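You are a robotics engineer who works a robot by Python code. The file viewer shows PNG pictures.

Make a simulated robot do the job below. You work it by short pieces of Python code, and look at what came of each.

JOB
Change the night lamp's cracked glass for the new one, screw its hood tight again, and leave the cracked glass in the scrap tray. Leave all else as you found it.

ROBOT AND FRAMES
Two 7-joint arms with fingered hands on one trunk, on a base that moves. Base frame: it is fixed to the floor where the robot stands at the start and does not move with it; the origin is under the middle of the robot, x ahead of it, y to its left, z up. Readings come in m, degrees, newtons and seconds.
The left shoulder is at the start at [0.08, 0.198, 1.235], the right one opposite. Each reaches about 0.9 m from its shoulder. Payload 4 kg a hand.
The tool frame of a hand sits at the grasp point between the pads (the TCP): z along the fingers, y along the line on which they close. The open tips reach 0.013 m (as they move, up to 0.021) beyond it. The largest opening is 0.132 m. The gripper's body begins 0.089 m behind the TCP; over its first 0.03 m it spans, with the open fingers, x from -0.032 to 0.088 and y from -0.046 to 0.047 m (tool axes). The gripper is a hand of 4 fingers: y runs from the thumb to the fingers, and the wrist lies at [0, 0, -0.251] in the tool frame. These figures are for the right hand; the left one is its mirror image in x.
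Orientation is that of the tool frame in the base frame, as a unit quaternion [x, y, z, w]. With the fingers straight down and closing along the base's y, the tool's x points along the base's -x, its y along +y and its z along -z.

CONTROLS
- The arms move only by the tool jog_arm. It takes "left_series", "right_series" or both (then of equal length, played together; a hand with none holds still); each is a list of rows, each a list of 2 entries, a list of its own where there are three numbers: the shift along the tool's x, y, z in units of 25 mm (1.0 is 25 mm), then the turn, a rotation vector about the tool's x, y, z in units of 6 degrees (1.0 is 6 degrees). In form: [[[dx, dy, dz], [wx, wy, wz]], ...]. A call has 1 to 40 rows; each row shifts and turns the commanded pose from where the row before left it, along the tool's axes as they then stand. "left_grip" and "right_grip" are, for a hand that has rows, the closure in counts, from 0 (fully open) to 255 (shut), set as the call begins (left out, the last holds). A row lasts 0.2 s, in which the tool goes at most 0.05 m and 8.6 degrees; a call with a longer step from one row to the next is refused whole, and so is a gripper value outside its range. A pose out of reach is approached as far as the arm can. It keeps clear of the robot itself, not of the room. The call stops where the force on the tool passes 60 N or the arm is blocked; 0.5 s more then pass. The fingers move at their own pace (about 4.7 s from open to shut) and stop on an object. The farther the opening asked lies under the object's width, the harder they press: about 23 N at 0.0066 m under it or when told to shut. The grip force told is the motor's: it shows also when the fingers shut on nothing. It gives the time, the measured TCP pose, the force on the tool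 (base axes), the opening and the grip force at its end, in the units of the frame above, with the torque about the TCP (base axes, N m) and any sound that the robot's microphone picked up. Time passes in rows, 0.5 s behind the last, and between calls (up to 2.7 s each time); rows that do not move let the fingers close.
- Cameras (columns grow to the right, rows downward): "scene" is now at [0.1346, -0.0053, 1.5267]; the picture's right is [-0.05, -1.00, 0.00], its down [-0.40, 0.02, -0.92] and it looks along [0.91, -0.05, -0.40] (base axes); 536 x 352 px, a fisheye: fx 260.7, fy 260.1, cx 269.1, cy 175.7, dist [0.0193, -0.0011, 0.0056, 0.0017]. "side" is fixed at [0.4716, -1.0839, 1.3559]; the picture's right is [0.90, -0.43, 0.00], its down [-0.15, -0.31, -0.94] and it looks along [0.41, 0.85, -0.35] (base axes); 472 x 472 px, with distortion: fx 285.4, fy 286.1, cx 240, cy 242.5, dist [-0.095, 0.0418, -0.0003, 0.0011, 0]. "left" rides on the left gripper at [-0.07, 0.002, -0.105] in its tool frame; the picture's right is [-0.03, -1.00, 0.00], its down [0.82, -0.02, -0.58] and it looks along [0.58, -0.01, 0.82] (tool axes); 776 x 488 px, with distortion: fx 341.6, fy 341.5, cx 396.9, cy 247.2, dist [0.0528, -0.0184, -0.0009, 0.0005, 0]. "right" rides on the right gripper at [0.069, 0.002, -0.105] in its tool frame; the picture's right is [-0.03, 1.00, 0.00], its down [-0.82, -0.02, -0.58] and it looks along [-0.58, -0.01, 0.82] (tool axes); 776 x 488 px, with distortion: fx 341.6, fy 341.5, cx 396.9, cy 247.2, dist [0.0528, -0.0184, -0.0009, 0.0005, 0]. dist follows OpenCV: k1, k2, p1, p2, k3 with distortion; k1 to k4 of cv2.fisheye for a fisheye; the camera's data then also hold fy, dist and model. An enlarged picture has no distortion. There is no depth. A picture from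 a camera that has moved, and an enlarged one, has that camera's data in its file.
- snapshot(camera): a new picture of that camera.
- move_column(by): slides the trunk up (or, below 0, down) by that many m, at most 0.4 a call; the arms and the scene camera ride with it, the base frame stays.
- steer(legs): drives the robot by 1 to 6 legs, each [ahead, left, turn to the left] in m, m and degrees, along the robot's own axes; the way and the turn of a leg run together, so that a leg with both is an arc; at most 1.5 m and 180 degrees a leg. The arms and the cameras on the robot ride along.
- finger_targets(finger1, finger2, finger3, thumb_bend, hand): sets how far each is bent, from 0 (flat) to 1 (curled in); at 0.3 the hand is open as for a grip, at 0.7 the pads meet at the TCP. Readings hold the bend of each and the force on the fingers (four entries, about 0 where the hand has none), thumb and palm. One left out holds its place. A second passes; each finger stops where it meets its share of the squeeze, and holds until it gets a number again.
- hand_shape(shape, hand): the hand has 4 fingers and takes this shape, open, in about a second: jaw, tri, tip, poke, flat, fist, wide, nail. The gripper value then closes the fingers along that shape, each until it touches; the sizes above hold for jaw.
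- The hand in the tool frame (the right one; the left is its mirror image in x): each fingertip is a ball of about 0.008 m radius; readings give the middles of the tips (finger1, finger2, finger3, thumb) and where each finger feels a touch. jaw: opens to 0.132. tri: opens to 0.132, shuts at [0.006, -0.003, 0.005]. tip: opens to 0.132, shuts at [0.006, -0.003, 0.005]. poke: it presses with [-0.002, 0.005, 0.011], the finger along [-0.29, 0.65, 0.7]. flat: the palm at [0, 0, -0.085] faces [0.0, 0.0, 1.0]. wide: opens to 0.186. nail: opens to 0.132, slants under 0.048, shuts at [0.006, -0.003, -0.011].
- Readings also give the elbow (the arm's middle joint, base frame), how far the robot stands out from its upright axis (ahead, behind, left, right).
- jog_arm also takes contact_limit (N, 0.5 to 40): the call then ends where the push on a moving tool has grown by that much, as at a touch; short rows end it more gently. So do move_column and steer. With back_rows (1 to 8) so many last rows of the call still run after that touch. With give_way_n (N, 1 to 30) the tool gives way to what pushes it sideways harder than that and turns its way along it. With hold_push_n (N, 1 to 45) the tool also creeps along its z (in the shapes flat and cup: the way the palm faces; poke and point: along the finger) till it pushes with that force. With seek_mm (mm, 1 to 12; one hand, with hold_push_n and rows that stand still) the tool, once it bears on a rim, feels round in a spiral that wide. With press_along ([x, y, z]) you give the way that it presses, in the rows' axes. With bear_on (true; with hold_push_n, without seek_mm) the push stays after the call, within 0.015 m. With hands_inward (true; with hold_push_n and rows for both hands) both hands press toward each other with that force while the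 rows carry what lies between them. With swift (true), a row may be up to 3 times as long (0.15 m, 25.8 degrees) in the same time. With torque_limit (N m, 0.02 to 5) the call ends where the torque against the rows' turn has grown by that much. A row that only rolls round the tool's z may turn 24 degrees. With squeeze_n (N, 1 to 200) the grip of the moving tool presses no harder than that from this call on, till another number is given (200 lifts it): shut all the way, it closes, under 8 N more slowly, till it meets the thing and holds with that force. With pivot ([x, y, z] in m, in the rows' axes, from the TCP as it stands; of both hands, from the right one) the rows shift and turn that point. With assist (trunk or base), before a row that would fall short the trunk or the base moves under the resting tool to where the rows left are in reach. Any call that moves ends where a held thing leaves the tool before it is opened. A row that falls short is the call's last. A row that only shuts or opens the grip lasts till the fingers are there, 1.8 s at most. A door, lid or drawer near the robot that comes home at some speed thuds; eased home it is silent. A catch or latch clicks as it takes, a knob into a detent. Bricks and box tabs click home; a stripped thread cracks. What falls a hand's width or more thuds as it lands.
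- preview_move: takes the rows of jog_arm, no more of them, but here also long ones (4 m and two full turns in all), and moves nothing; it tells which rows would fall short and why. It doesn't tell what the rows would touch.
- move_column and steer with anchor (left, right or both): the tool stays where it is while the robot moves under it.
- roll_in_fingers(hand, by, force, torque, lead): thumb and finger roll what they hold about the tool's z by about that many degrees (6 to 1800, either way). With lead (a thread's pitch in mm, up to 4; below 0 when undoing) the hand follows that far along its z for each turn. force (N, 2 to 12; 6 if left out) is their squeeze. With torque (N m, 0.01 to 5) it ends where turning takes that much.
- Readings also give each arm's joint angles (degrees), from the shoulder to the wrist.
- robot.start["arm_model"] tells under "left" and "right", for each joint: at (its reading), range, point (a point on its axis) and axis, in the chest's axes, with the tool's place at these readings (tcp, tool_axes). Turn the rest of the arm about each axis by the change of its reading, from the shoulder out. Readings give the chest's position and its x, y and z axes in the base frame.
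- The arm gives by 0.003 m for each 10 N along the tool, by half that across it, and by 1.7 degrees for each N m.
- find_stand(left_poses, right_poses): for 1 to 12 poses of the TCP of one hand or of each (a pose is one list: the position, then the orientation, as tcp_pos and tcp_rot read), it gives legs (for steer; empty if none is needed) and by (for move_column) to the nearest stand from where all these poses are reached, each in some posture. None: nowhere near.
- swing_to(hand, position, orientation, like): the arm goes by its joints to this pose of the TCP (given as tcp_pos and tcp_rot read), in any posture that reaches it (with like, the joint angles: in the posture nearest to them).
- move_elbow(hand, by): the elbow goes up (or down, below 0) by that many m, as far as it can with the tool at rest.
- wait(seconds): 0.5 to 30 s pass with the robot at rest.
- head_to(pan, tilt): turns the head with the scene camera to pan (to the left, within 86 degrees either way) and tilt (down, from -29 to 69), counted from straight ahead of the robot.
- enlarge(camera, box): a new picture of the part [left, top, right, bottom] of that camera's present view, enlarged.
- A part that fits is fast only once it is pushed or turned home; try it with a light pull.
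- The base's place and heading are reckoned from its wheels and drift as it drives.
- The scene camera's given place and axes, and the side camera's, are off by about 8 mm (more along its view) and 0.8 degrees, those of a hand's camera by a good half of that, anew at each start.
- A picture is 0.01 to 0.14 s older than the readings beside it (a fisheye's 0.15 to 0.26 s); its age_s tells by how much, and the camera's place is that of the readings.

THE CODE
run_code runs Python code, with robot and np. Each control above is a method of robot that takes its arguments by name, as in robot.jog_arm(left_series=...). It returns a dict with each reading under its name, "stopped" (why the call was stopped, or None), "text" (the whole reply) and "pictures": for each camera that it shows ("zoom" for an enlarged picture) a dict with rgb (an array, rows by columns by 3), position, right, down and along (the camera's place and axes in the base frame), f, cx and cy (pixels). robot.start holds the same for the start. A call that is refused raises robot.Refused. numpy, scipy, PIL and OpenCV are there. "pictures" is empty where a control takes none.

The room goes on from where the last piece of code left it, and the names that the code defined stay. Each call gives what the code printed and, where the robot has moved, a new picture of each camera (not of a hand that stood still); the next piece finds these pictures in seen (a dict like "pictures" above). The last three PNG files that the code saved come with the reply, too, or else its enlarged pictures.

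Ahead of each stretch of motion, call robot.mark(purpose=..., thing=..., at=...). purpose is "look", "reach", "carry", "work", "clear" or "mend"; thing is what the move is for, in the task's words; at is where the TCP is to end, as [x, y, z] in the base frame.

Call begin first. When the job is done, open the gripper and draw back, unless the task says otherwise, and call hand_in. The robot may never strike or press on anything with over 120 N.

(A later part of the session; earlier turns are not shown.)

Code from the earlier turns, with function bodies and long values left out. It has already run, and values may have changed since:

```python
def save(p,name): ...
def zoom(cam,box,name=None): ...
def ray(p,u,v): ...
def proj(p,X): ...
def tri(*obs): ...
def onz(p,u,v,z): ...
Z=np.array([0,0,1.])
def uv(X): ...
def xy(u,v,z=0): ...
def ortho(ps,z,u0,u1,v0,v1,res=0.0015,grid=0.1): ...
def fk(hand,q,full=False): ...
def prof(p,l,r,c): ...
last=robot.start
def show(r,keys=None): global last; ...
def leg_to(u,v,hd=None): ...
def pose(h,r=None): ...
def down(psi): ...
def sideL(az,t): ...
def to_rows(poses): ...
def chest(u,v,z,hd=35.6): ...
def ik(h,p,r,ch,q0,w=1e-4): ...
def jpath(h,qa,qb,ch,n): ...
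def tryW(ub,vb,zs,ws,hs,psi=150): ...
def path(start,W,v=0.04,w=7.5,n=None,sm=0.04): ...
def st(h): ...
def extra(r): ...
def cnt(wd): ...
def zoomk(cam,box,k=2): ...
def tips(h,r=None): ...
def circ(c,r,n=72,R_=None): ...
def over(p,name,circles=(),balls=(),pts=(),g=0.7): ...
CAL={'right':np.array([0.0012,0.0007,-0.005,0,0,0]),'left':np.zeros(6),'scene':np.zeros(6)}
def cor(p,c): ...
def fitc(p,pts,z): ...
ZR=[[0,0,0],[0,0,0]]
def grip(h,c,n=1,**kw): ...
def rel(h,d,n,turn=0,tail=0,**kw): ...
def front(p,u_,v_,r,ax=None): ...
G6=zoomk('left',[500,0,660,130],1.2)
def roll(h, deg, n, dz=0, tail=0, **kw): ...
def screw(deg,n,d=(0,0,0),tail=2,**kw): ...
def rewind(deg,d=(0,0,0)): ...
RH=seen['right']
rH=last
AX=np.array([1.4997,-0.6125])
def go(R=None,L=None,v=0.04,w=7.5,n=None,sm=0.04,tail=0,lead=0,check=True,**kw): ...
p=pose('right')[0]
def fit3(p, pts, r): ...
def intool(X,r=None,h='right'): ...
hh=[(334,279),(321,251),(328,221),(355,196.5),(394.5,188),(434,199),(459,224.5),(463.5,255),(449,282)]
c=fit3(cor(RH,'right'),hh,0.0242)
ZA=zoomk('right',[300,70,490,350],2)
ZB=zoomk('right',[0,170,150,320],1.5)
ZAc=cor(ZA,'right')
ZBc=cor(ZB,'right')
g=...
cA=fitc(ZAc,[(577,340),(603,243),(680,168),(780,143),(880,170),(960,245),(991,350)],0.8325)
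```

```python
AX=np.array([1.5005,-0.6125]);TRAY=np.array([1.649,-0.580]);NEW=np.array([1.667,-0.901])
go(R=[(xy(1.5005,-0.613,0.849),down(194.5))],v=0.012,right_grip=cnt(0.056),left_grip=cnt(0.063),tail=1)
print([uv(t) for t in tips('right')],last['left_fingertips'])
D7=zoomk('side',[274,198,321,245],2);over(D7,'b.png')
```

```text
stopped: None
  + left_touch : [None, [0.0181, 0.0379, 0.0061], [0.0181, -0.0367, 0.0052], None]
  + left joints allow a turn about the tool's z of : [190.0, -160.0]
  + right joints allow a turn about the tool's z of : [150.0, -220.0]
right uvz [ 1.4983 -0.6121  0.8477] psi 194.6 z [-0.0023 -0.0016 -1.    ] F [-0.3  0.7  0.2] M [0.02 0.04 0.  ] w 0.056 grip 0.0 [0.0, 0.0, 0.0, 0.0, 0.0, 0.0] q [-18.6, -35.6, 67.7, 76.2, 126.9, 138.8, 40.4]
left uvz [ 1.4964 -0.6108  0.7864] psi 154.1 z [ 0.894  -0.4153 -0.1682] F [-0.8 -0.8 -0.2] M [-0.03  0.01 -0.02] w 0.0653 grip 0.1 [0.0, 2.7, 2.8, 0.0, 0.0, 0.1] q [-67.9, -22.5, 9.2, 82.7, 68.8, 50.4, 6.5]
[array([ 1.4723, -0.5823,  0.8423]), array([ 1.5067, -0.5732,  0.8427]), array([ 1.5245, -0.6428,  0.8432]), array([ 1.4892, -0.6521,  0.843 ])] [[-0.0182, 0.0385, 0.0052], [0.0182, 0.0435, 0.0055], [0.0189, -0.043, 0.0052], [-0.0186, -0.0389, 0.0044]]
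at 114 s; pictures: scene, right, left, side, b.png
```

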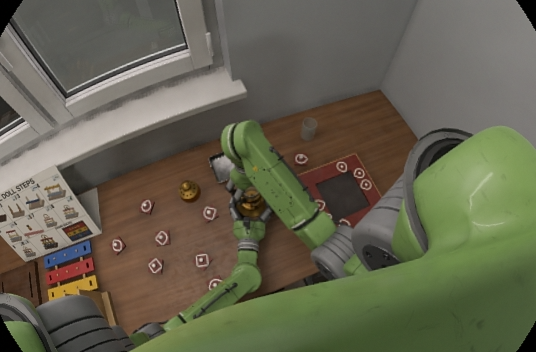

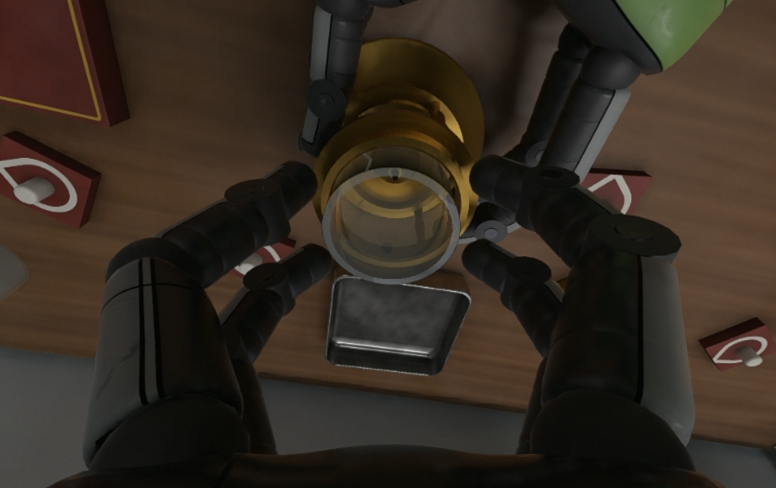

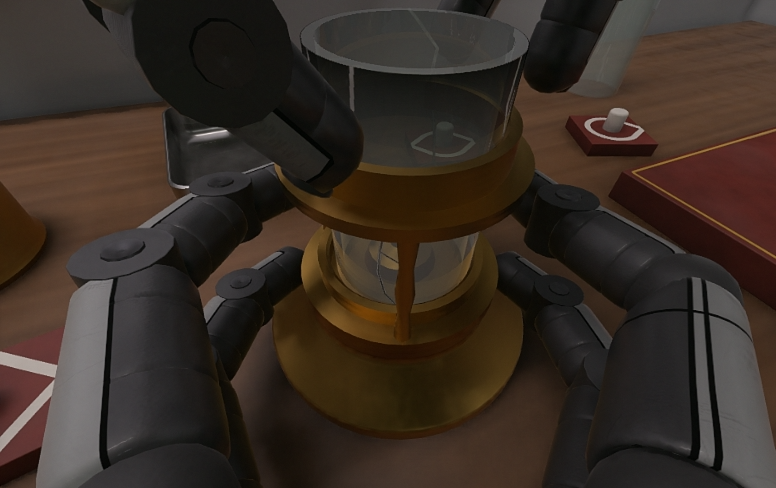

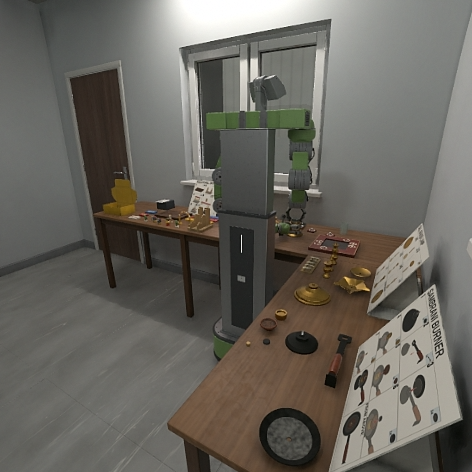

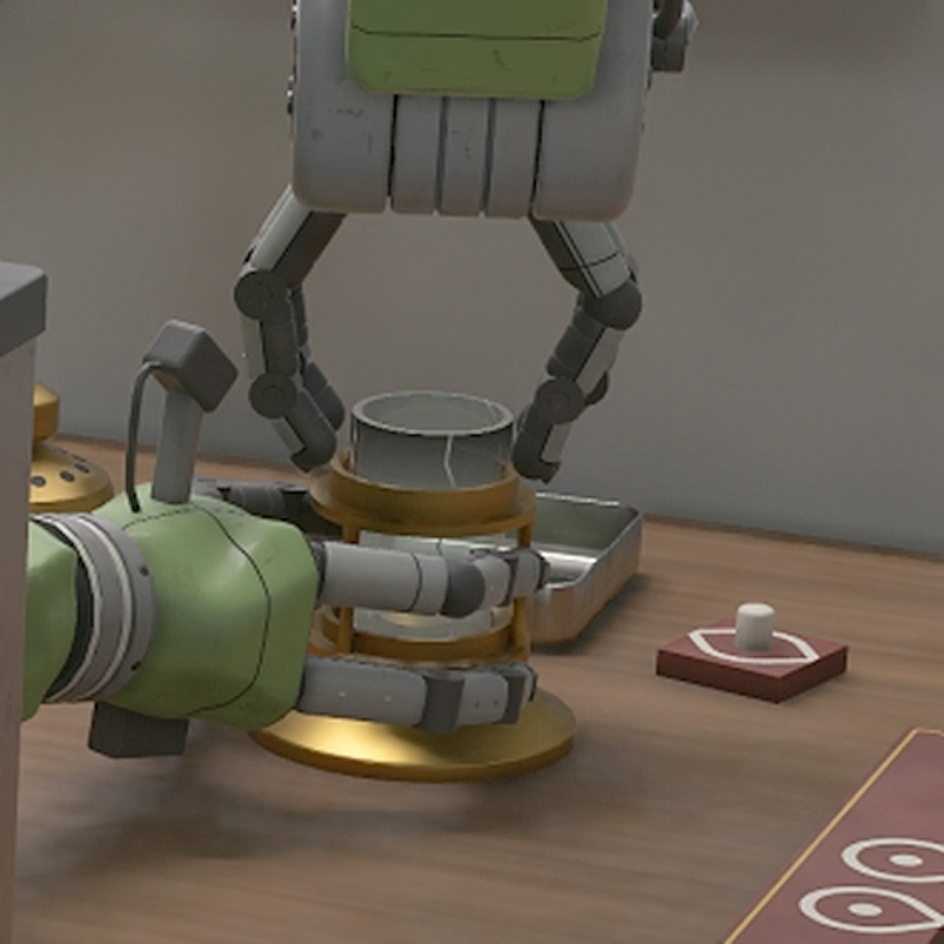

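```python
rel('right',xy(0.002,-0.0005,0.0006),1,tail=6,right_grip=255,squeeze_n=8)
print(last['right_fingertips']);st('left')
GOLD=pose('right');rG=last
D7=zoomk('side',[274,198,321,245],2);over(D7,'b.png')
```

```text
stopped: None
  + left_mean force : [0.35, 0.06, -0.04]
  + left_touch : [None, [0.0178, 0.0375, 0.0054], [0.0182, -0.0372, 0.0045], None]
  + right_mean force : [0.21, 0.13, 0.01]
  + right_touch : [[0.0165, 0.0211, 0.0046], [-0.0152, 0.0197, 0.0053], [-0.0163, -0.0205, 0.0047], [0.0152, -0.021, 0.005]]
  + right joints allow a turn about the tool's z of : [150.0, -220.0]
right uvz [ 1.5026 -0.6127  0.8481] psi 194.6 z [-0.0023 -0.0016 -1.    ] F [ 0.5 -0.2 -0.3] M [ 0.02 -0.    0.  ] w 0.0366 grip 5.2 [5.3, 4.1, 5.0, 0.0, 4.3, 0.0] q [-18.3, -35.3, 67.7, 75.9, 126.9, 138.8, 40.1]
[[0.0183, 0.0269, 0.0052], [-0.0178, 0.0249, 0.0051], [-0.0176, -0.0259, 0.0049], [0.0191, -0.0264, 0.0052]]
left uvz [ 1.4965 -0.6108  0.7863] psi 154.1 z [ 0.8942 -0.4155 -0.1667] F [0.4 0.1 0.3] M [-0.01 -0.01  0.02] w 0.065 grip 0.1 [0.0, 6.9, 6.8, 0.0, 0.0, 0.0] q [-67.9, -22.5, 9.2, 82.6, 68.8, 50.4, 6.5]
at 116 s; pictures: scene, right, side, b.png
```

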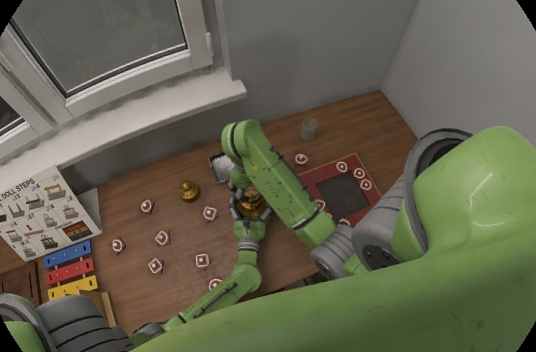

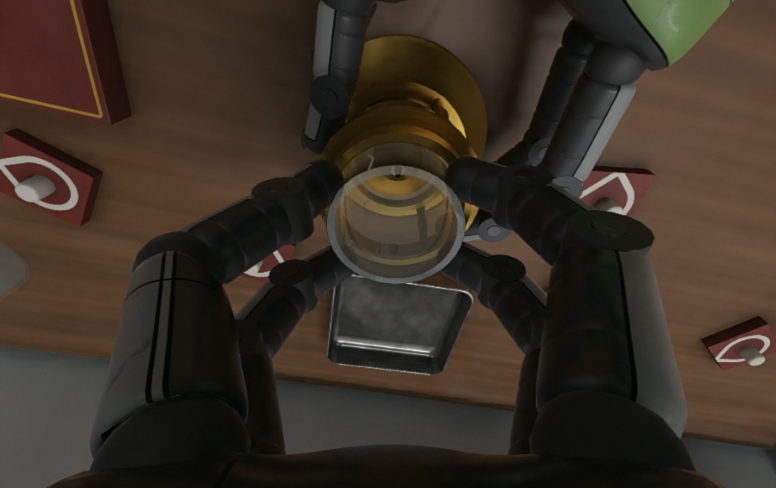

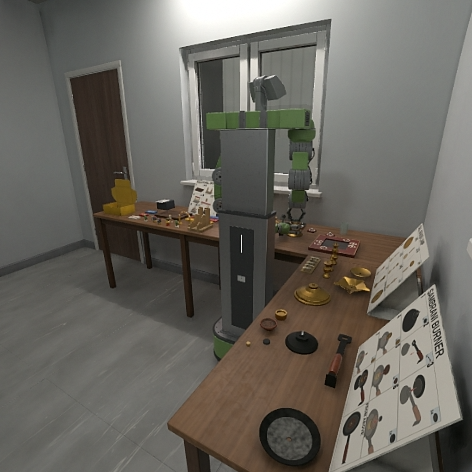

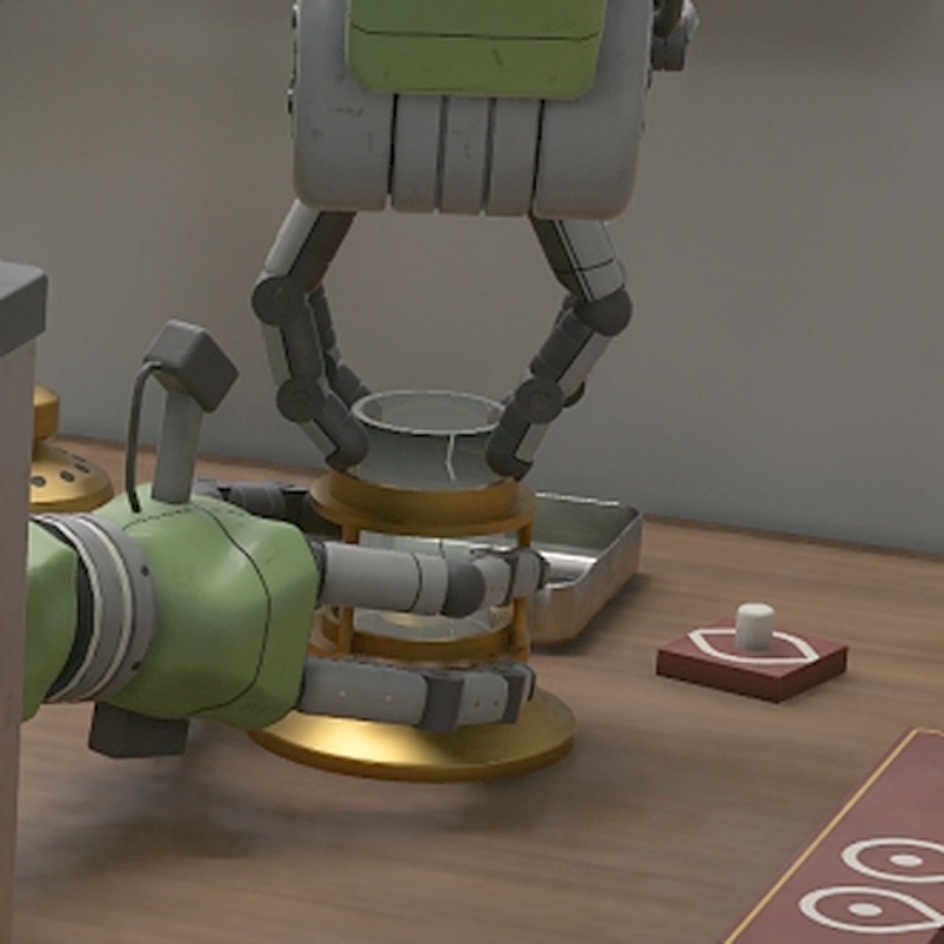

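```python
RGO=seen['right']
robot.mark(purpose='carry',thing='cracked glass',at=xy(*TRAY,0.817).tolist())
p,r=pose('right')
t=robot.preview_move(right_series=to_rows([(p,r),(p+Z*0.073,r),(xy(*TRAY,0.90),r),(xy(*TRAY,0.815),r)]))['text'];print(t)
if 'every row' in t:
    rel('right',xy(-0.0007,0,0.073),12,tail=2,contact_limit=5)
LG=robot.snapshot(camera='left')['pictures']['left'];over(LG,'a.png');rG2=last
DG=zoomk('side',[274,195,321,242],2);over(DG,'b.png')
```

```text
every row is in reach
right fingertips at the last pose, as now bent (base frame): [[1.647, 0.492, 0.81], [1.671, 0.518, 0.81], [1.71, 0.486, 0.81], [1.687, 0.457, 0.81]]
stopped: None
  + left_mean force : [0.44, -0.46, -0.72]
  + left_touch : [None, [0.017, 0.038, 0.0055], [0.0178, -0.0371, 0.0046], None]
  + right_mean force : [0.2, 0.2, -0.76]
  + right_touch : [[0.0168, 0.0208, 0.0046], [-0.0143, 0.02, 0.0051], [-0.0152, -0.0201, 0.0054], [0.0154, -0.0212, 0.0046]]
  + right joints allow a turn about the tool's z of : [150.0, -200.0]
right uvz [ 1.5025 -0.6137  0.9208] psi 194.6 z [-0.0023 -0.0016 -1.    ] F [ 0.6  0.1 -1.5] M [ 0.   -0.01  0.03] w 0.0352 grip 7.5 [7.3, 6.4, 6.9, 0.0, 6.2, 0.1] q [-18.3, -41.4, 86.0, 70.1, 115.4, 153.2, 28.6]
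at 119 s; pictures: scene, right, side, a.png, b.png
```

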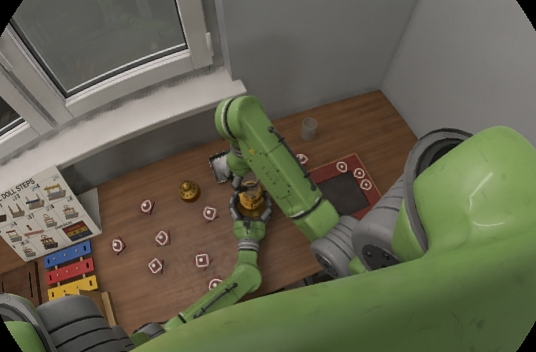

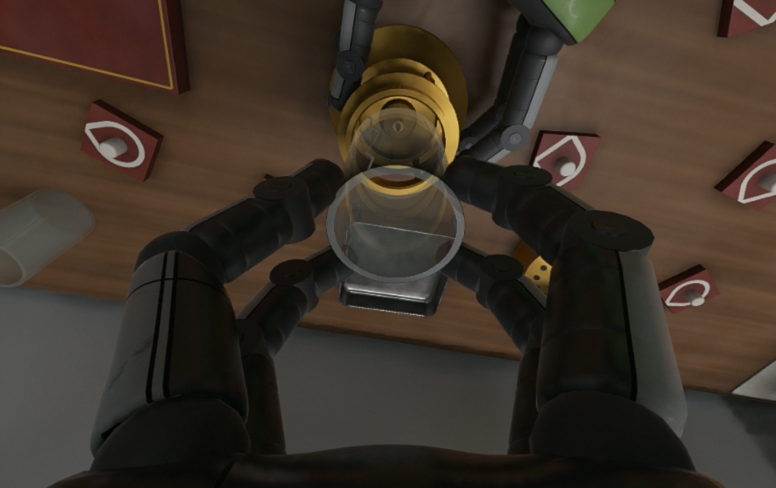

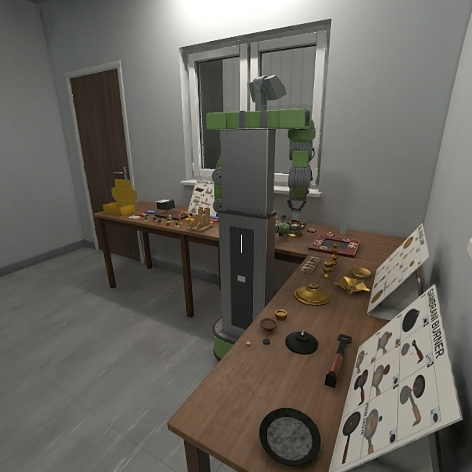

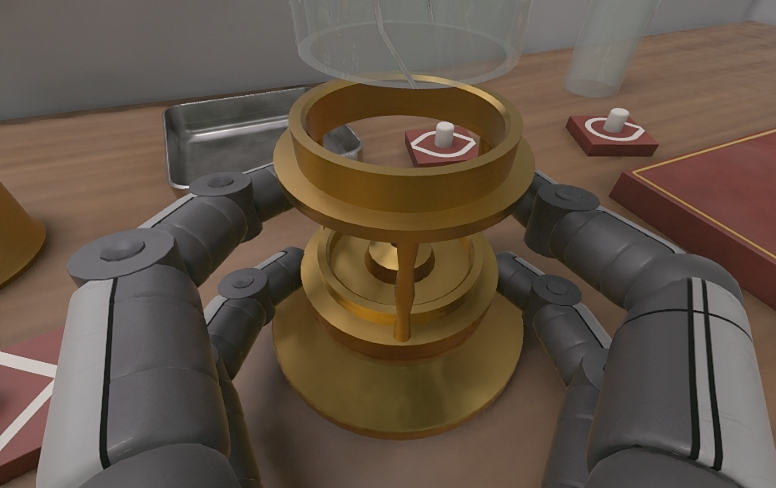

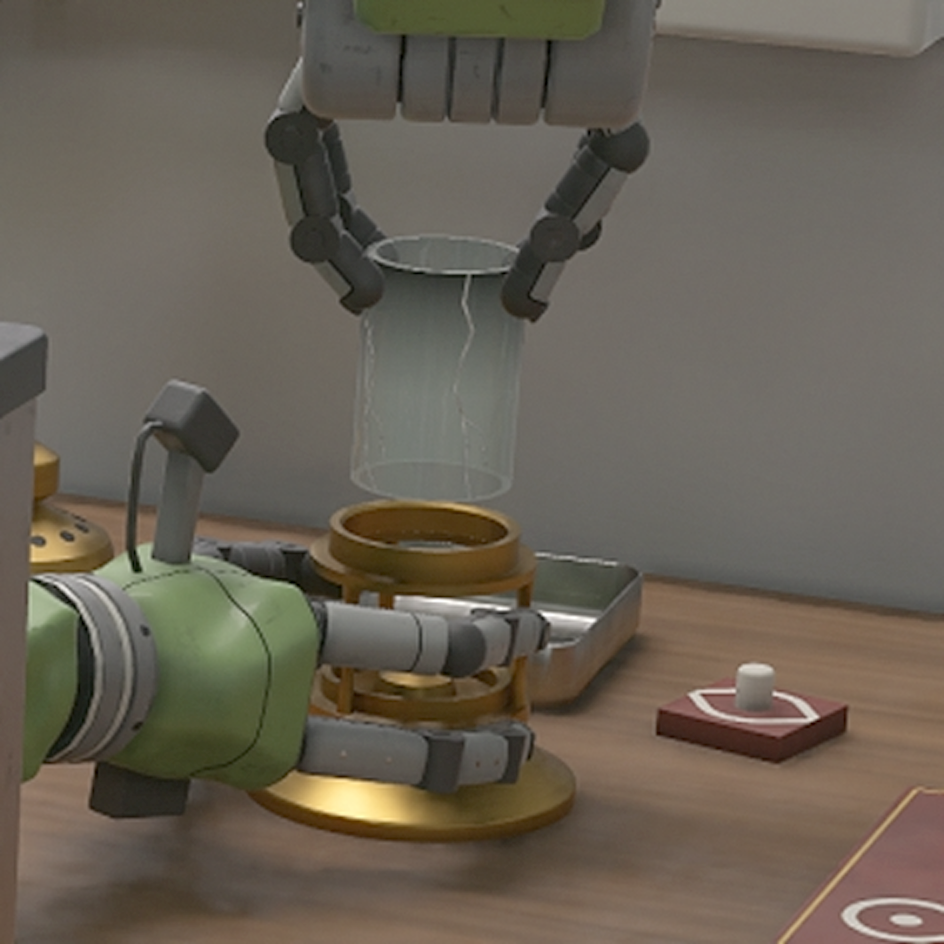

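```python
ZN=zoomk('right',[0,170,130,300],1.3);over(ZN,'a.png')
ok=go(R=[(xy(1.58,-0.596,0.922),down(194.5)),(xy(*TRAY,0.89),down(194.5)),(xy(*TRAY,0.829),down(194.5))],v=0.028)
if ok: rel('right',[0,0,-0.018],10,contact_limit=2.5)
D7=zoomk('side',[274,195,321,242],2);over(D7,'b.png')
```

```text
stopped: None
  + left_touch : [None, [0.0183, 0.0364, 0.0058], [0.0181, -0.0371, 0.0057], None]
  + right_touch : [[0.016, 0.0208, 0.0044], [-0.0143, 0.0207, 0.0051], [-0.0161, -0.019, 0.0052], [0.0153, -0.0214, 0.0048]]
  + right joints allow a turn about the tool's z of : [130.0, -230.0]
right uvz [ 1.6483 -0.5803  0.8289] psi 194.1 z [ 0.0027  0.0036 -1.    ] F [ 0.2 -0.2 -1.2] M [ 0.01 -0.03  0.  ] w 0.0354 grip 8.4 [7.5, 6.9, 7.3, 0.0, 7.7, 0.0] q [-16.7, 3.6, 48.5, 49.8, 135.0, 127.0, 46.9]
stopped: stopped in row 9 (right hand): the force on the tool changed by as much as was asked; the commanded pose now lies on the row's line, as far along as the tool got
  + left_touch : [None, [0.0183, 0.0375, 0.0056], [0.0182, -0.0357, 0.0047], None]
  + right_touch : [[0.0165, 0.022, 0.0052], [-0.015, 0.0199, 0.0055], [-0.0159, -0.0185, 0.0055], [0.0144, -0.021, 0.0049]]
  + right joints allow a turn about the tool's z of : [130.0, -230.0]
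  + stopped in row 9 (right hand) : the force on the tool changed by as much as was asked; the commanded pose now lies on the row's line, as far along as the tool got
right uvz [ 1.6495 -0.5794  0.8188] psi 194.1 z [ 0.0004  0.002  -1.    ] F [-1.  -1.1  0.2] M [-0.03 -0.01 -0.02] w 0.0353 grip 7.7 [7.2, 6.7, 6.7, 0.0, 7.6, 0.0] q [-16.8, 4.8, 45.9, 49.5, 136.6, 124.3, 48.7]
at 124 s; pictures: scene, right, side, a.png, b.png
```

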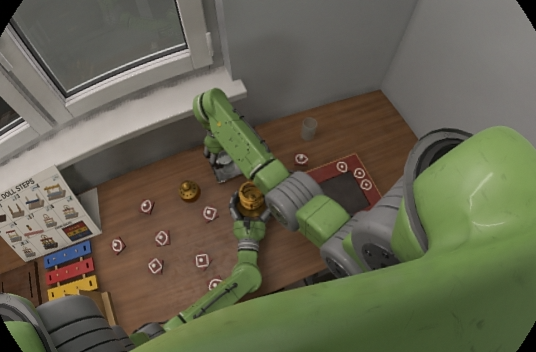

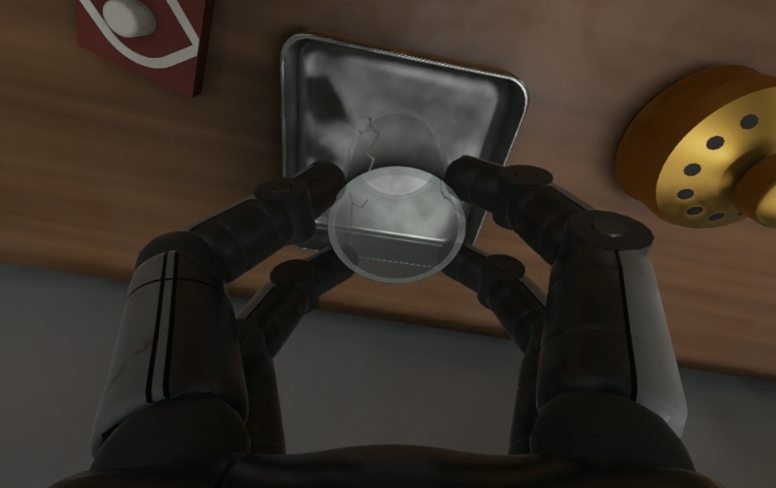

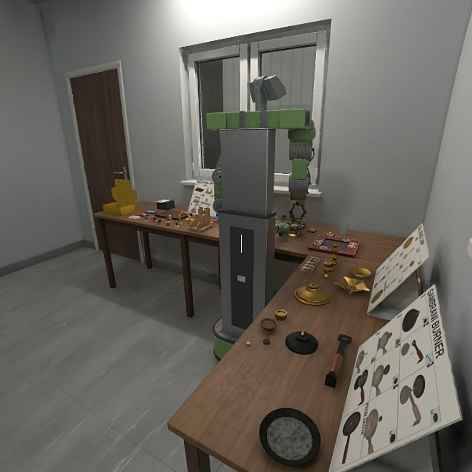

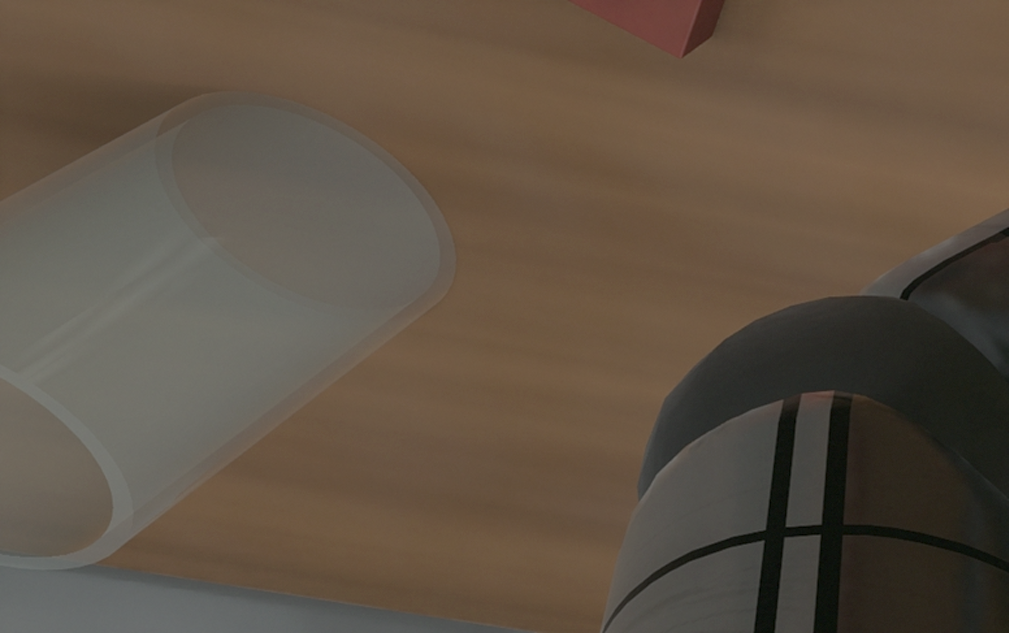

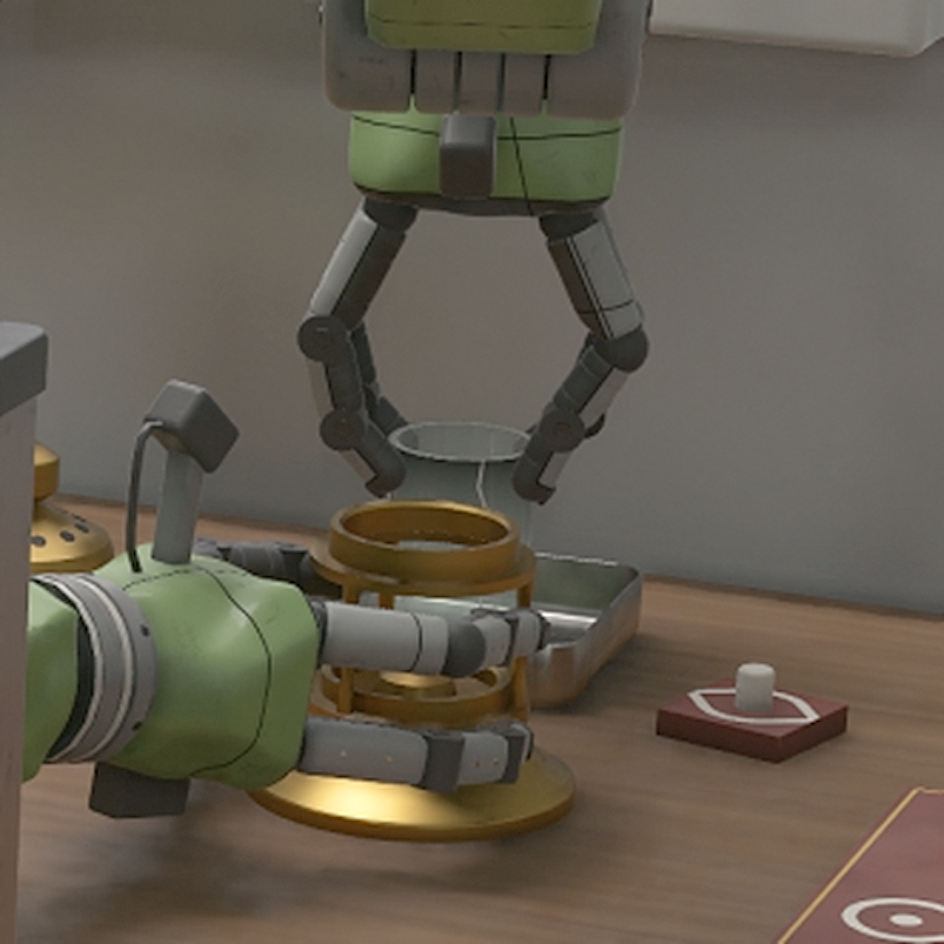

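```python
print(fitc(cor(ZN,'right'),[(156,140),(220,92),(330,117),(420,185),(456,260),(350,312),(240,268)],0.741))
robot.mark(purpose='clear',thing='cracked glass',at=pose('right')[0].tolist())
grip('right',cnt(0.062))
robot.mark(purpose='reach',thing='new glass',at=xy(*NEW,0.815).tolist())
p=pose('right')[0]
go(R=[(p+Z*0.045,down(194.5)),(xy(1.645,-0.76,0.868),down(194.5)),(xy(*NEW,0.855),down(194.5))],v=0.035,sm=0.025)
ZN2=zoomk('right',[300,70,490,280],1.6);over(ZN2,'a.png')
```

```text
(array([ 1.6677, -0.9001]), np.float64(0.0253), np.float64(0.0007))
stopped: None
  + left_mean force : [0.5, -0.38, -0.69]
  + left_touch : [None, [0.0184, 0.0366, 0.0048], [0.0183, -0.037, 0.0053], None]
  + right_mean force : [0.13, 0.16, 0.2]
  + right joints allow a turn about the tool's z of : [130.0, -230.0]
right uvz [ 1.649  -0.5794  0.8185] psi 194.1 z [ 0.0027  0.0036 -1.    ] F [-0.3 -0.  -0.9] M [ 0.03  0.03 -0.02] w 0.0613 grip 0.0 [0.1, 0.1, 0.0, 0.0, 0.0, 0.1] q [-16.8, 4.7, 45.9, 49.6, 136.6, 124.3, 48.7]
[[0.0186, 0.0385, 0.0052], [-0.0176, 0.0389, 0.0046], [-0.0179, -0.0391, 0.0048], [0.019, -0.0384, 0.0043]]
stopped: None
  + left_touch : [None, [0.0181, 0.0378, 0.0045], [0.0176, -0.037, 0.0055], None]
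  + right joints allow a turn about the tool's z of : [170.0, -190.0]
right uvz [ 1.6661 -0.9029  0.854 ] psi 194.6 z [-0.0012  0.0043 -1.    ] F [-0.6 -0.5  0.3] M [0.03 0.   0.02] w 0.0616 grip 0.1 [0.0, 0.0, 0.0, 0.0, 0.0, 0.0] q [21.5, 13.1, 48.5, 38.6, 136.3, 124.9, 9.6]
at 129 s; pictures: scene, right, side, a.png
```

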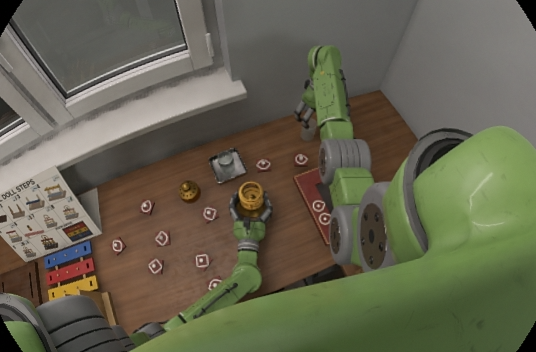

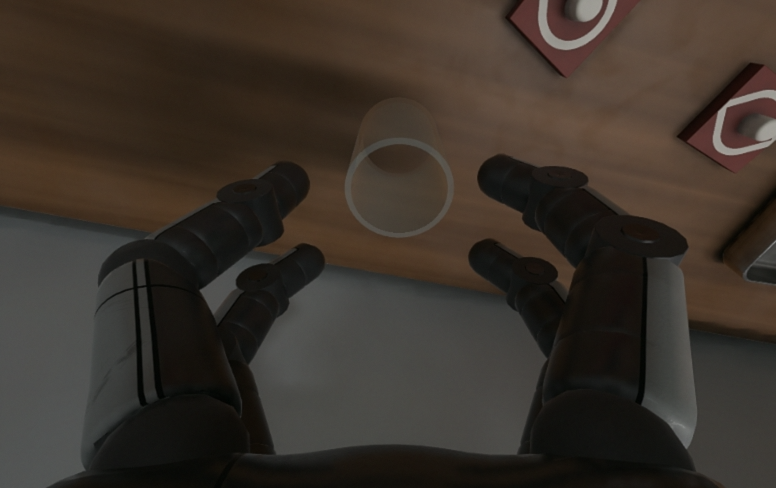

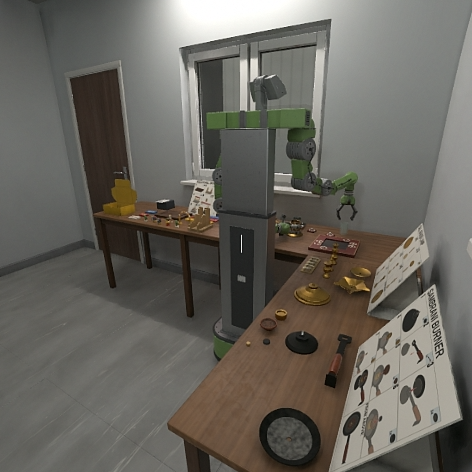

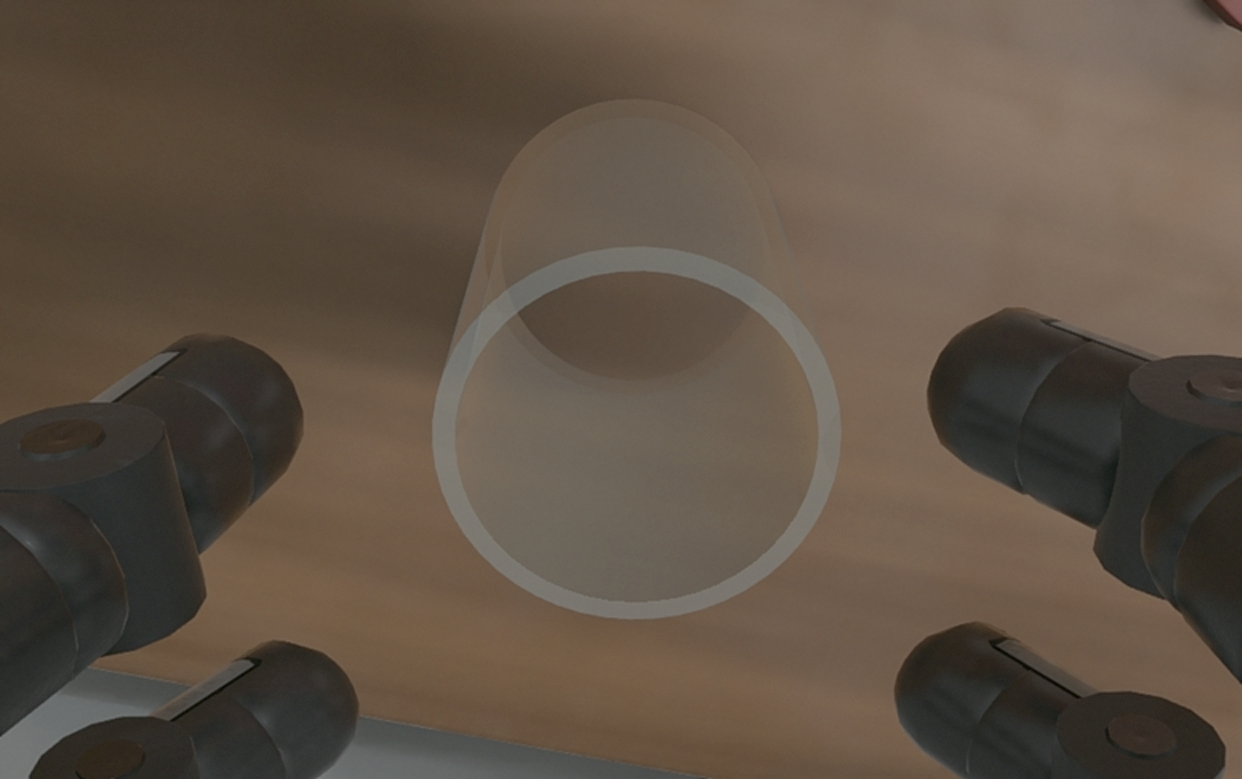

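```python
rim=[(432,430),(480,315),(560,261),(640,246),(720,262),(800,325),(841,432),(800,550),(720,604),(637,619),(550,602),(470,542)]
c=fit3(cor(ZN2,'right'),rim,0.0261);print(c,fitc(cor(ZN2,'right'),[(485,240),(530,140),(632,98),(735,142),(632,395)],0.741))
if abs(c[2]-0.818)<0.005 and np.linalg.norm(c[:2]-NEW)<0.008:
    go(R=[(xy(c[0],c[1],c[2]-0.0025),down(194.5))],v=0.012,tail=1,right_grip=cnt(0.054))
    print(intool(c))
D7=zoomk('side',[322,195,369,242],2);over(D7,'b.png')
```

```text
[ 1.6682 -0.9015  0.817 ] (array([ 1.6677, -0.9019]), np.float64(0.026), np.float64(0.0002))
stopped: None
  + left_touch : [None, [0.018, 0.0382, 0.0047], [0.0178, -0.0374, 0.0053], None]
  + right joints allow a turn about the tool's z of : [160.0, -190.0]
right uvz [ 1.6696 -0.9014  0.8146] psi 194.6 z [ 0.0004  0.002  -1.    ] F [0.3 0.4 0.5] M [-0.02  0.04  0.  ] w 0.0546 grip 0.0 [0.1, 0.0, 0.0, 0.0, 0.1, 0.0] q [21.0, 15.4, 41.1, 38.6, 140.7, 117.0, 14.5]
[ 0.0014  0.0003 -0.0024]
at 130 s; pictures: scene, right, side, b.png
```

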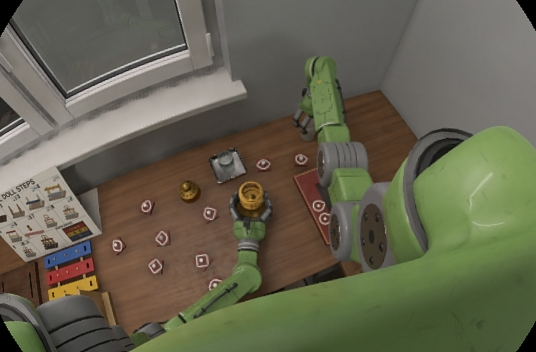

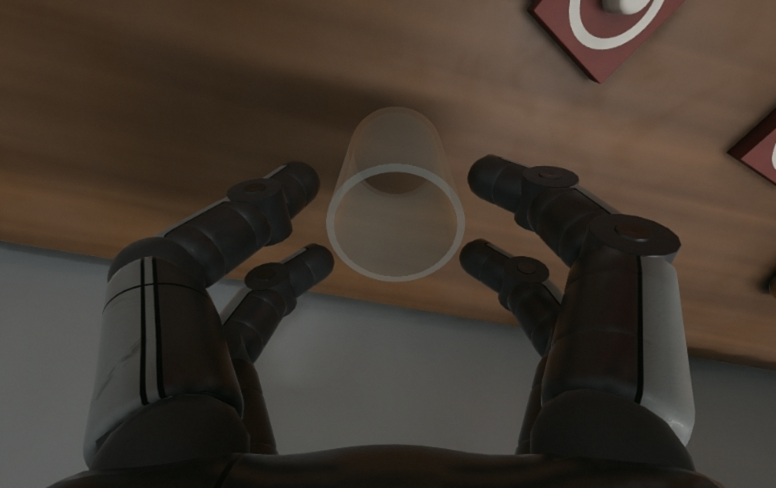

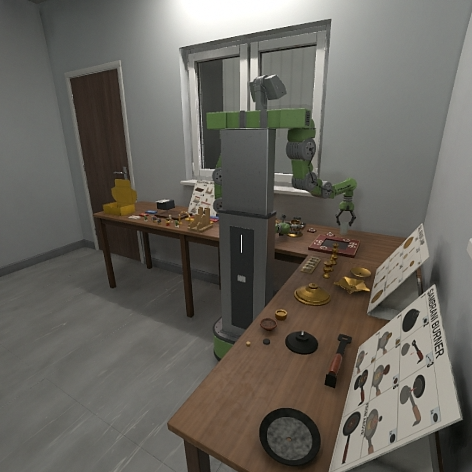

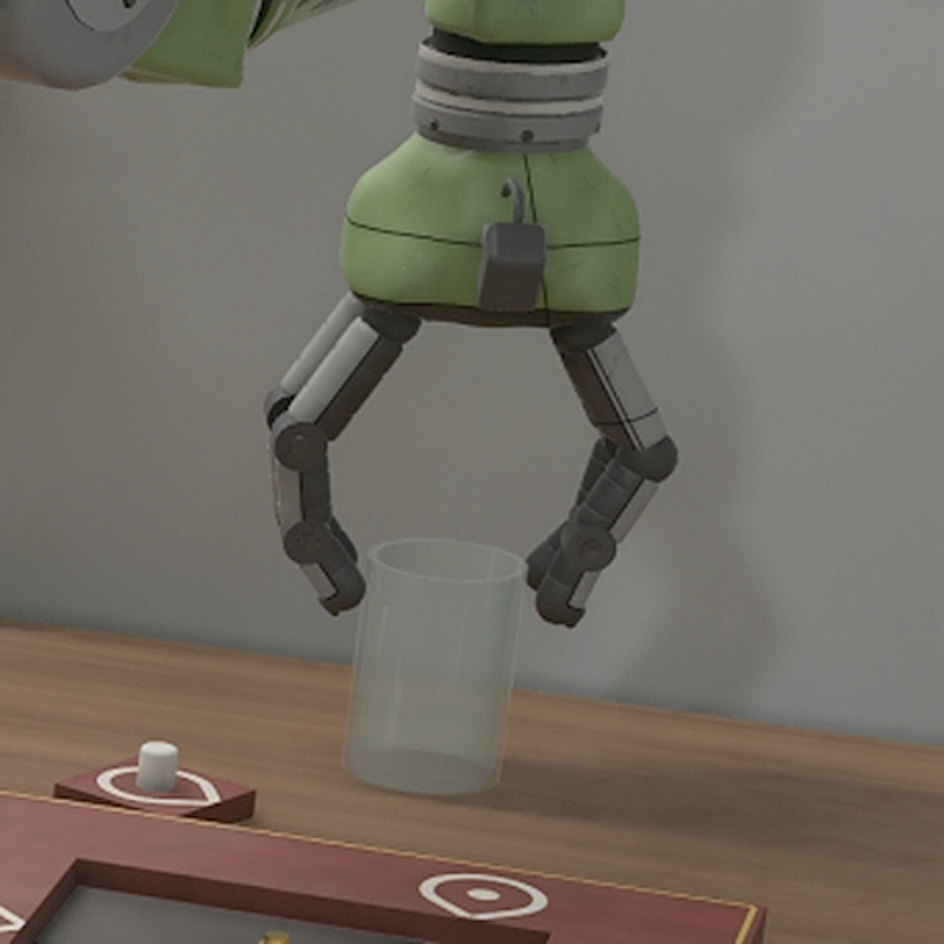

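```python
grip('right',255,squeeze_n=8)
ff=last['right_finger forces']
if min(ff[0],ff[1],ff[2],ff[4])>2:
    robot.mark(purpose='carry',thing='new glass',at=xy(*AX,0.848).tolist())
    p=pose('right')[0]
    go(R=[(p+Z*0.05,down(194.5)),(xy(1.60,-0.74,0.925),down(194.5)),(xy(1.5015,-0.6128,0.921),down(194.5))],v=0.03,tail=2)
LN=robot.snapshot(camera='left')['pictures']['left'];over(LN,'a.png')
DN=zoomk('side',[274,195,321,242],2);over(DN,'b.png')
```

```text
stopped: None
  + left_mean force : [-0.25, 1.1, -0.36]
  + left_touch : [None, [0.018, 0.038, 0.0049], [0.0181, -0.0376, 0.0053], None]
  + right_mean force : [-0.01, 0.04, 0.14]
  + right_touch : [[0.0148, 0.0206, 0.0054], [-0.016, 0.0194, 0.0049], [-0.0154, -0.0201, 0.0049], [0.0149, -0.022, 0.0043]]
  + right joints allow a turn about the tool's z of : [160.0, -190.0]
right uvz [ 1.669  -0.9011  0.8138] psi 194.6 z [ 0.0004  0.002  -1.    ] F [-0.5  0.1  0.1] M [0.01 0.   0.02] w 0.0372 grip 5.4 [4.7, 4.7, 4.6, 0.0, 4.4, 0.0] q [21.1, 15.3, 41.3, 38.7, 140.7, 117.2, 14.4]
[[0.0186, 0.026, 0.0058], [-0.0182, 0.023, 0.0046], [-0.0178, -0.0245, 0.0052], [0.019, -0.0271, 0.0054]]
stopped: None
  + left_mean force : [0.5, -0.25, -0.66]
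  + left_touch : [None, [0.0181, 0.0371, 0.0047], [0.0178, -0.0364, 0.0049], None]
  + right_mean force : [-0.02, -0.07, -0.84]
  + right_touch : [[0.0157, 0.0202, 0.0055], [-0.0149, 0.019, 0.0049], [-0.0158, -0.0202, 0.005], [0.015, -0.0216, 0.0053]]
  + right joints allow a turn about the tool's z of : [150.0, -210.0]
right uvz [ 1.5026 -0.6097  0.9217] psi 194.6 z [ 0.0012 -0.0043 -1.    ] F [ 0.8  0.2 -0.7] M [-0.01 -0.03 -0.01] w 0.0366 grip 7.8 [6.6, 6.7, 6.5, 0.0, 7.4, 0.0] q [-19.1, -39.4, 82.8, 72.6, 112.5, 156.2, 26.7]
at 137 s; pictures: scene, right, side, a.png, b.png
```

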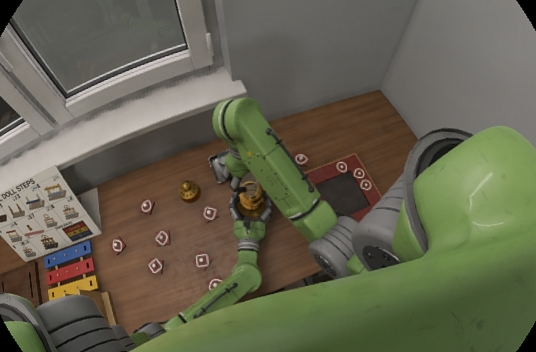

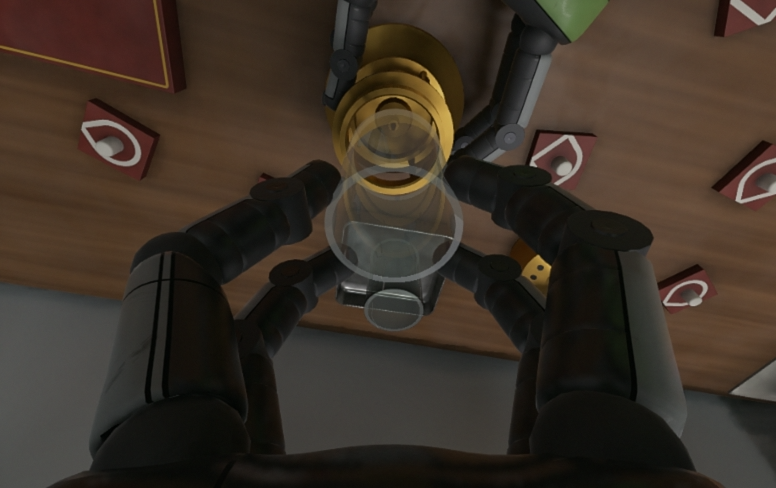

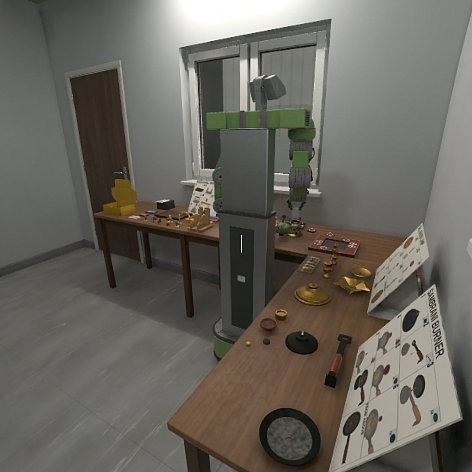

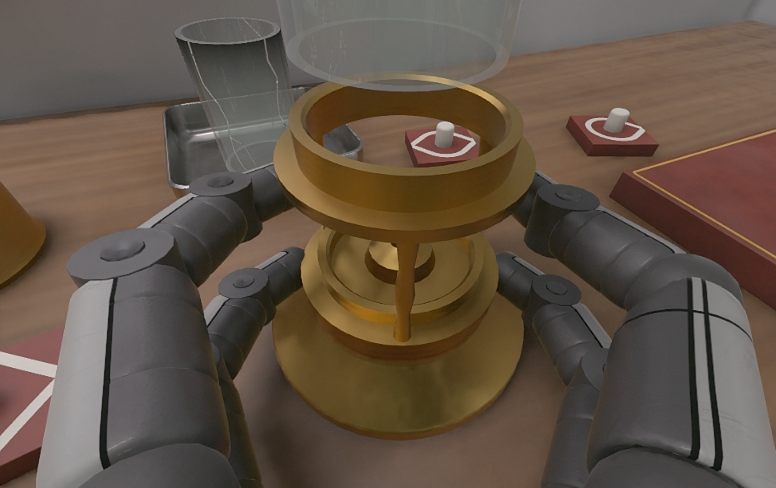

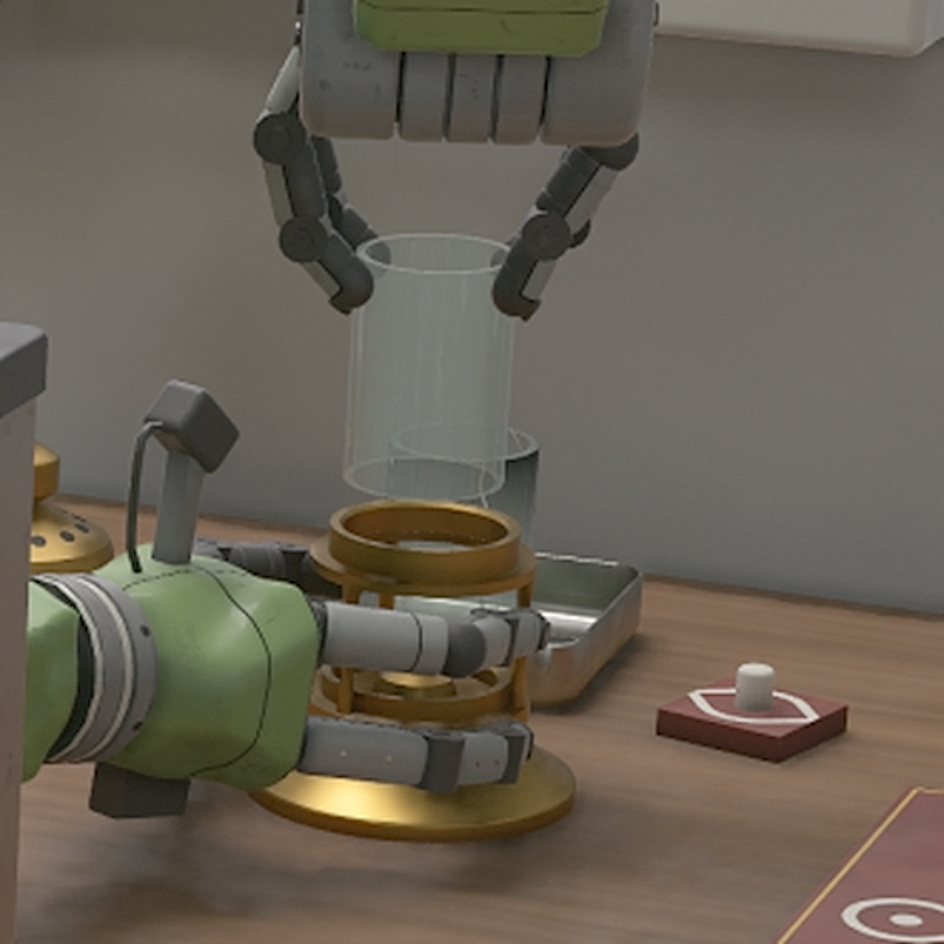

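```python
ZL2=zoomk('left',[260,0,550,200],1.6);over(ZL2,'a.png')
ZR2=zoomk('right',[320,70,470,210],1.8);over(ZR2,'b.png')
```

```text
at 137 s; pictures: a.png, b.png
```

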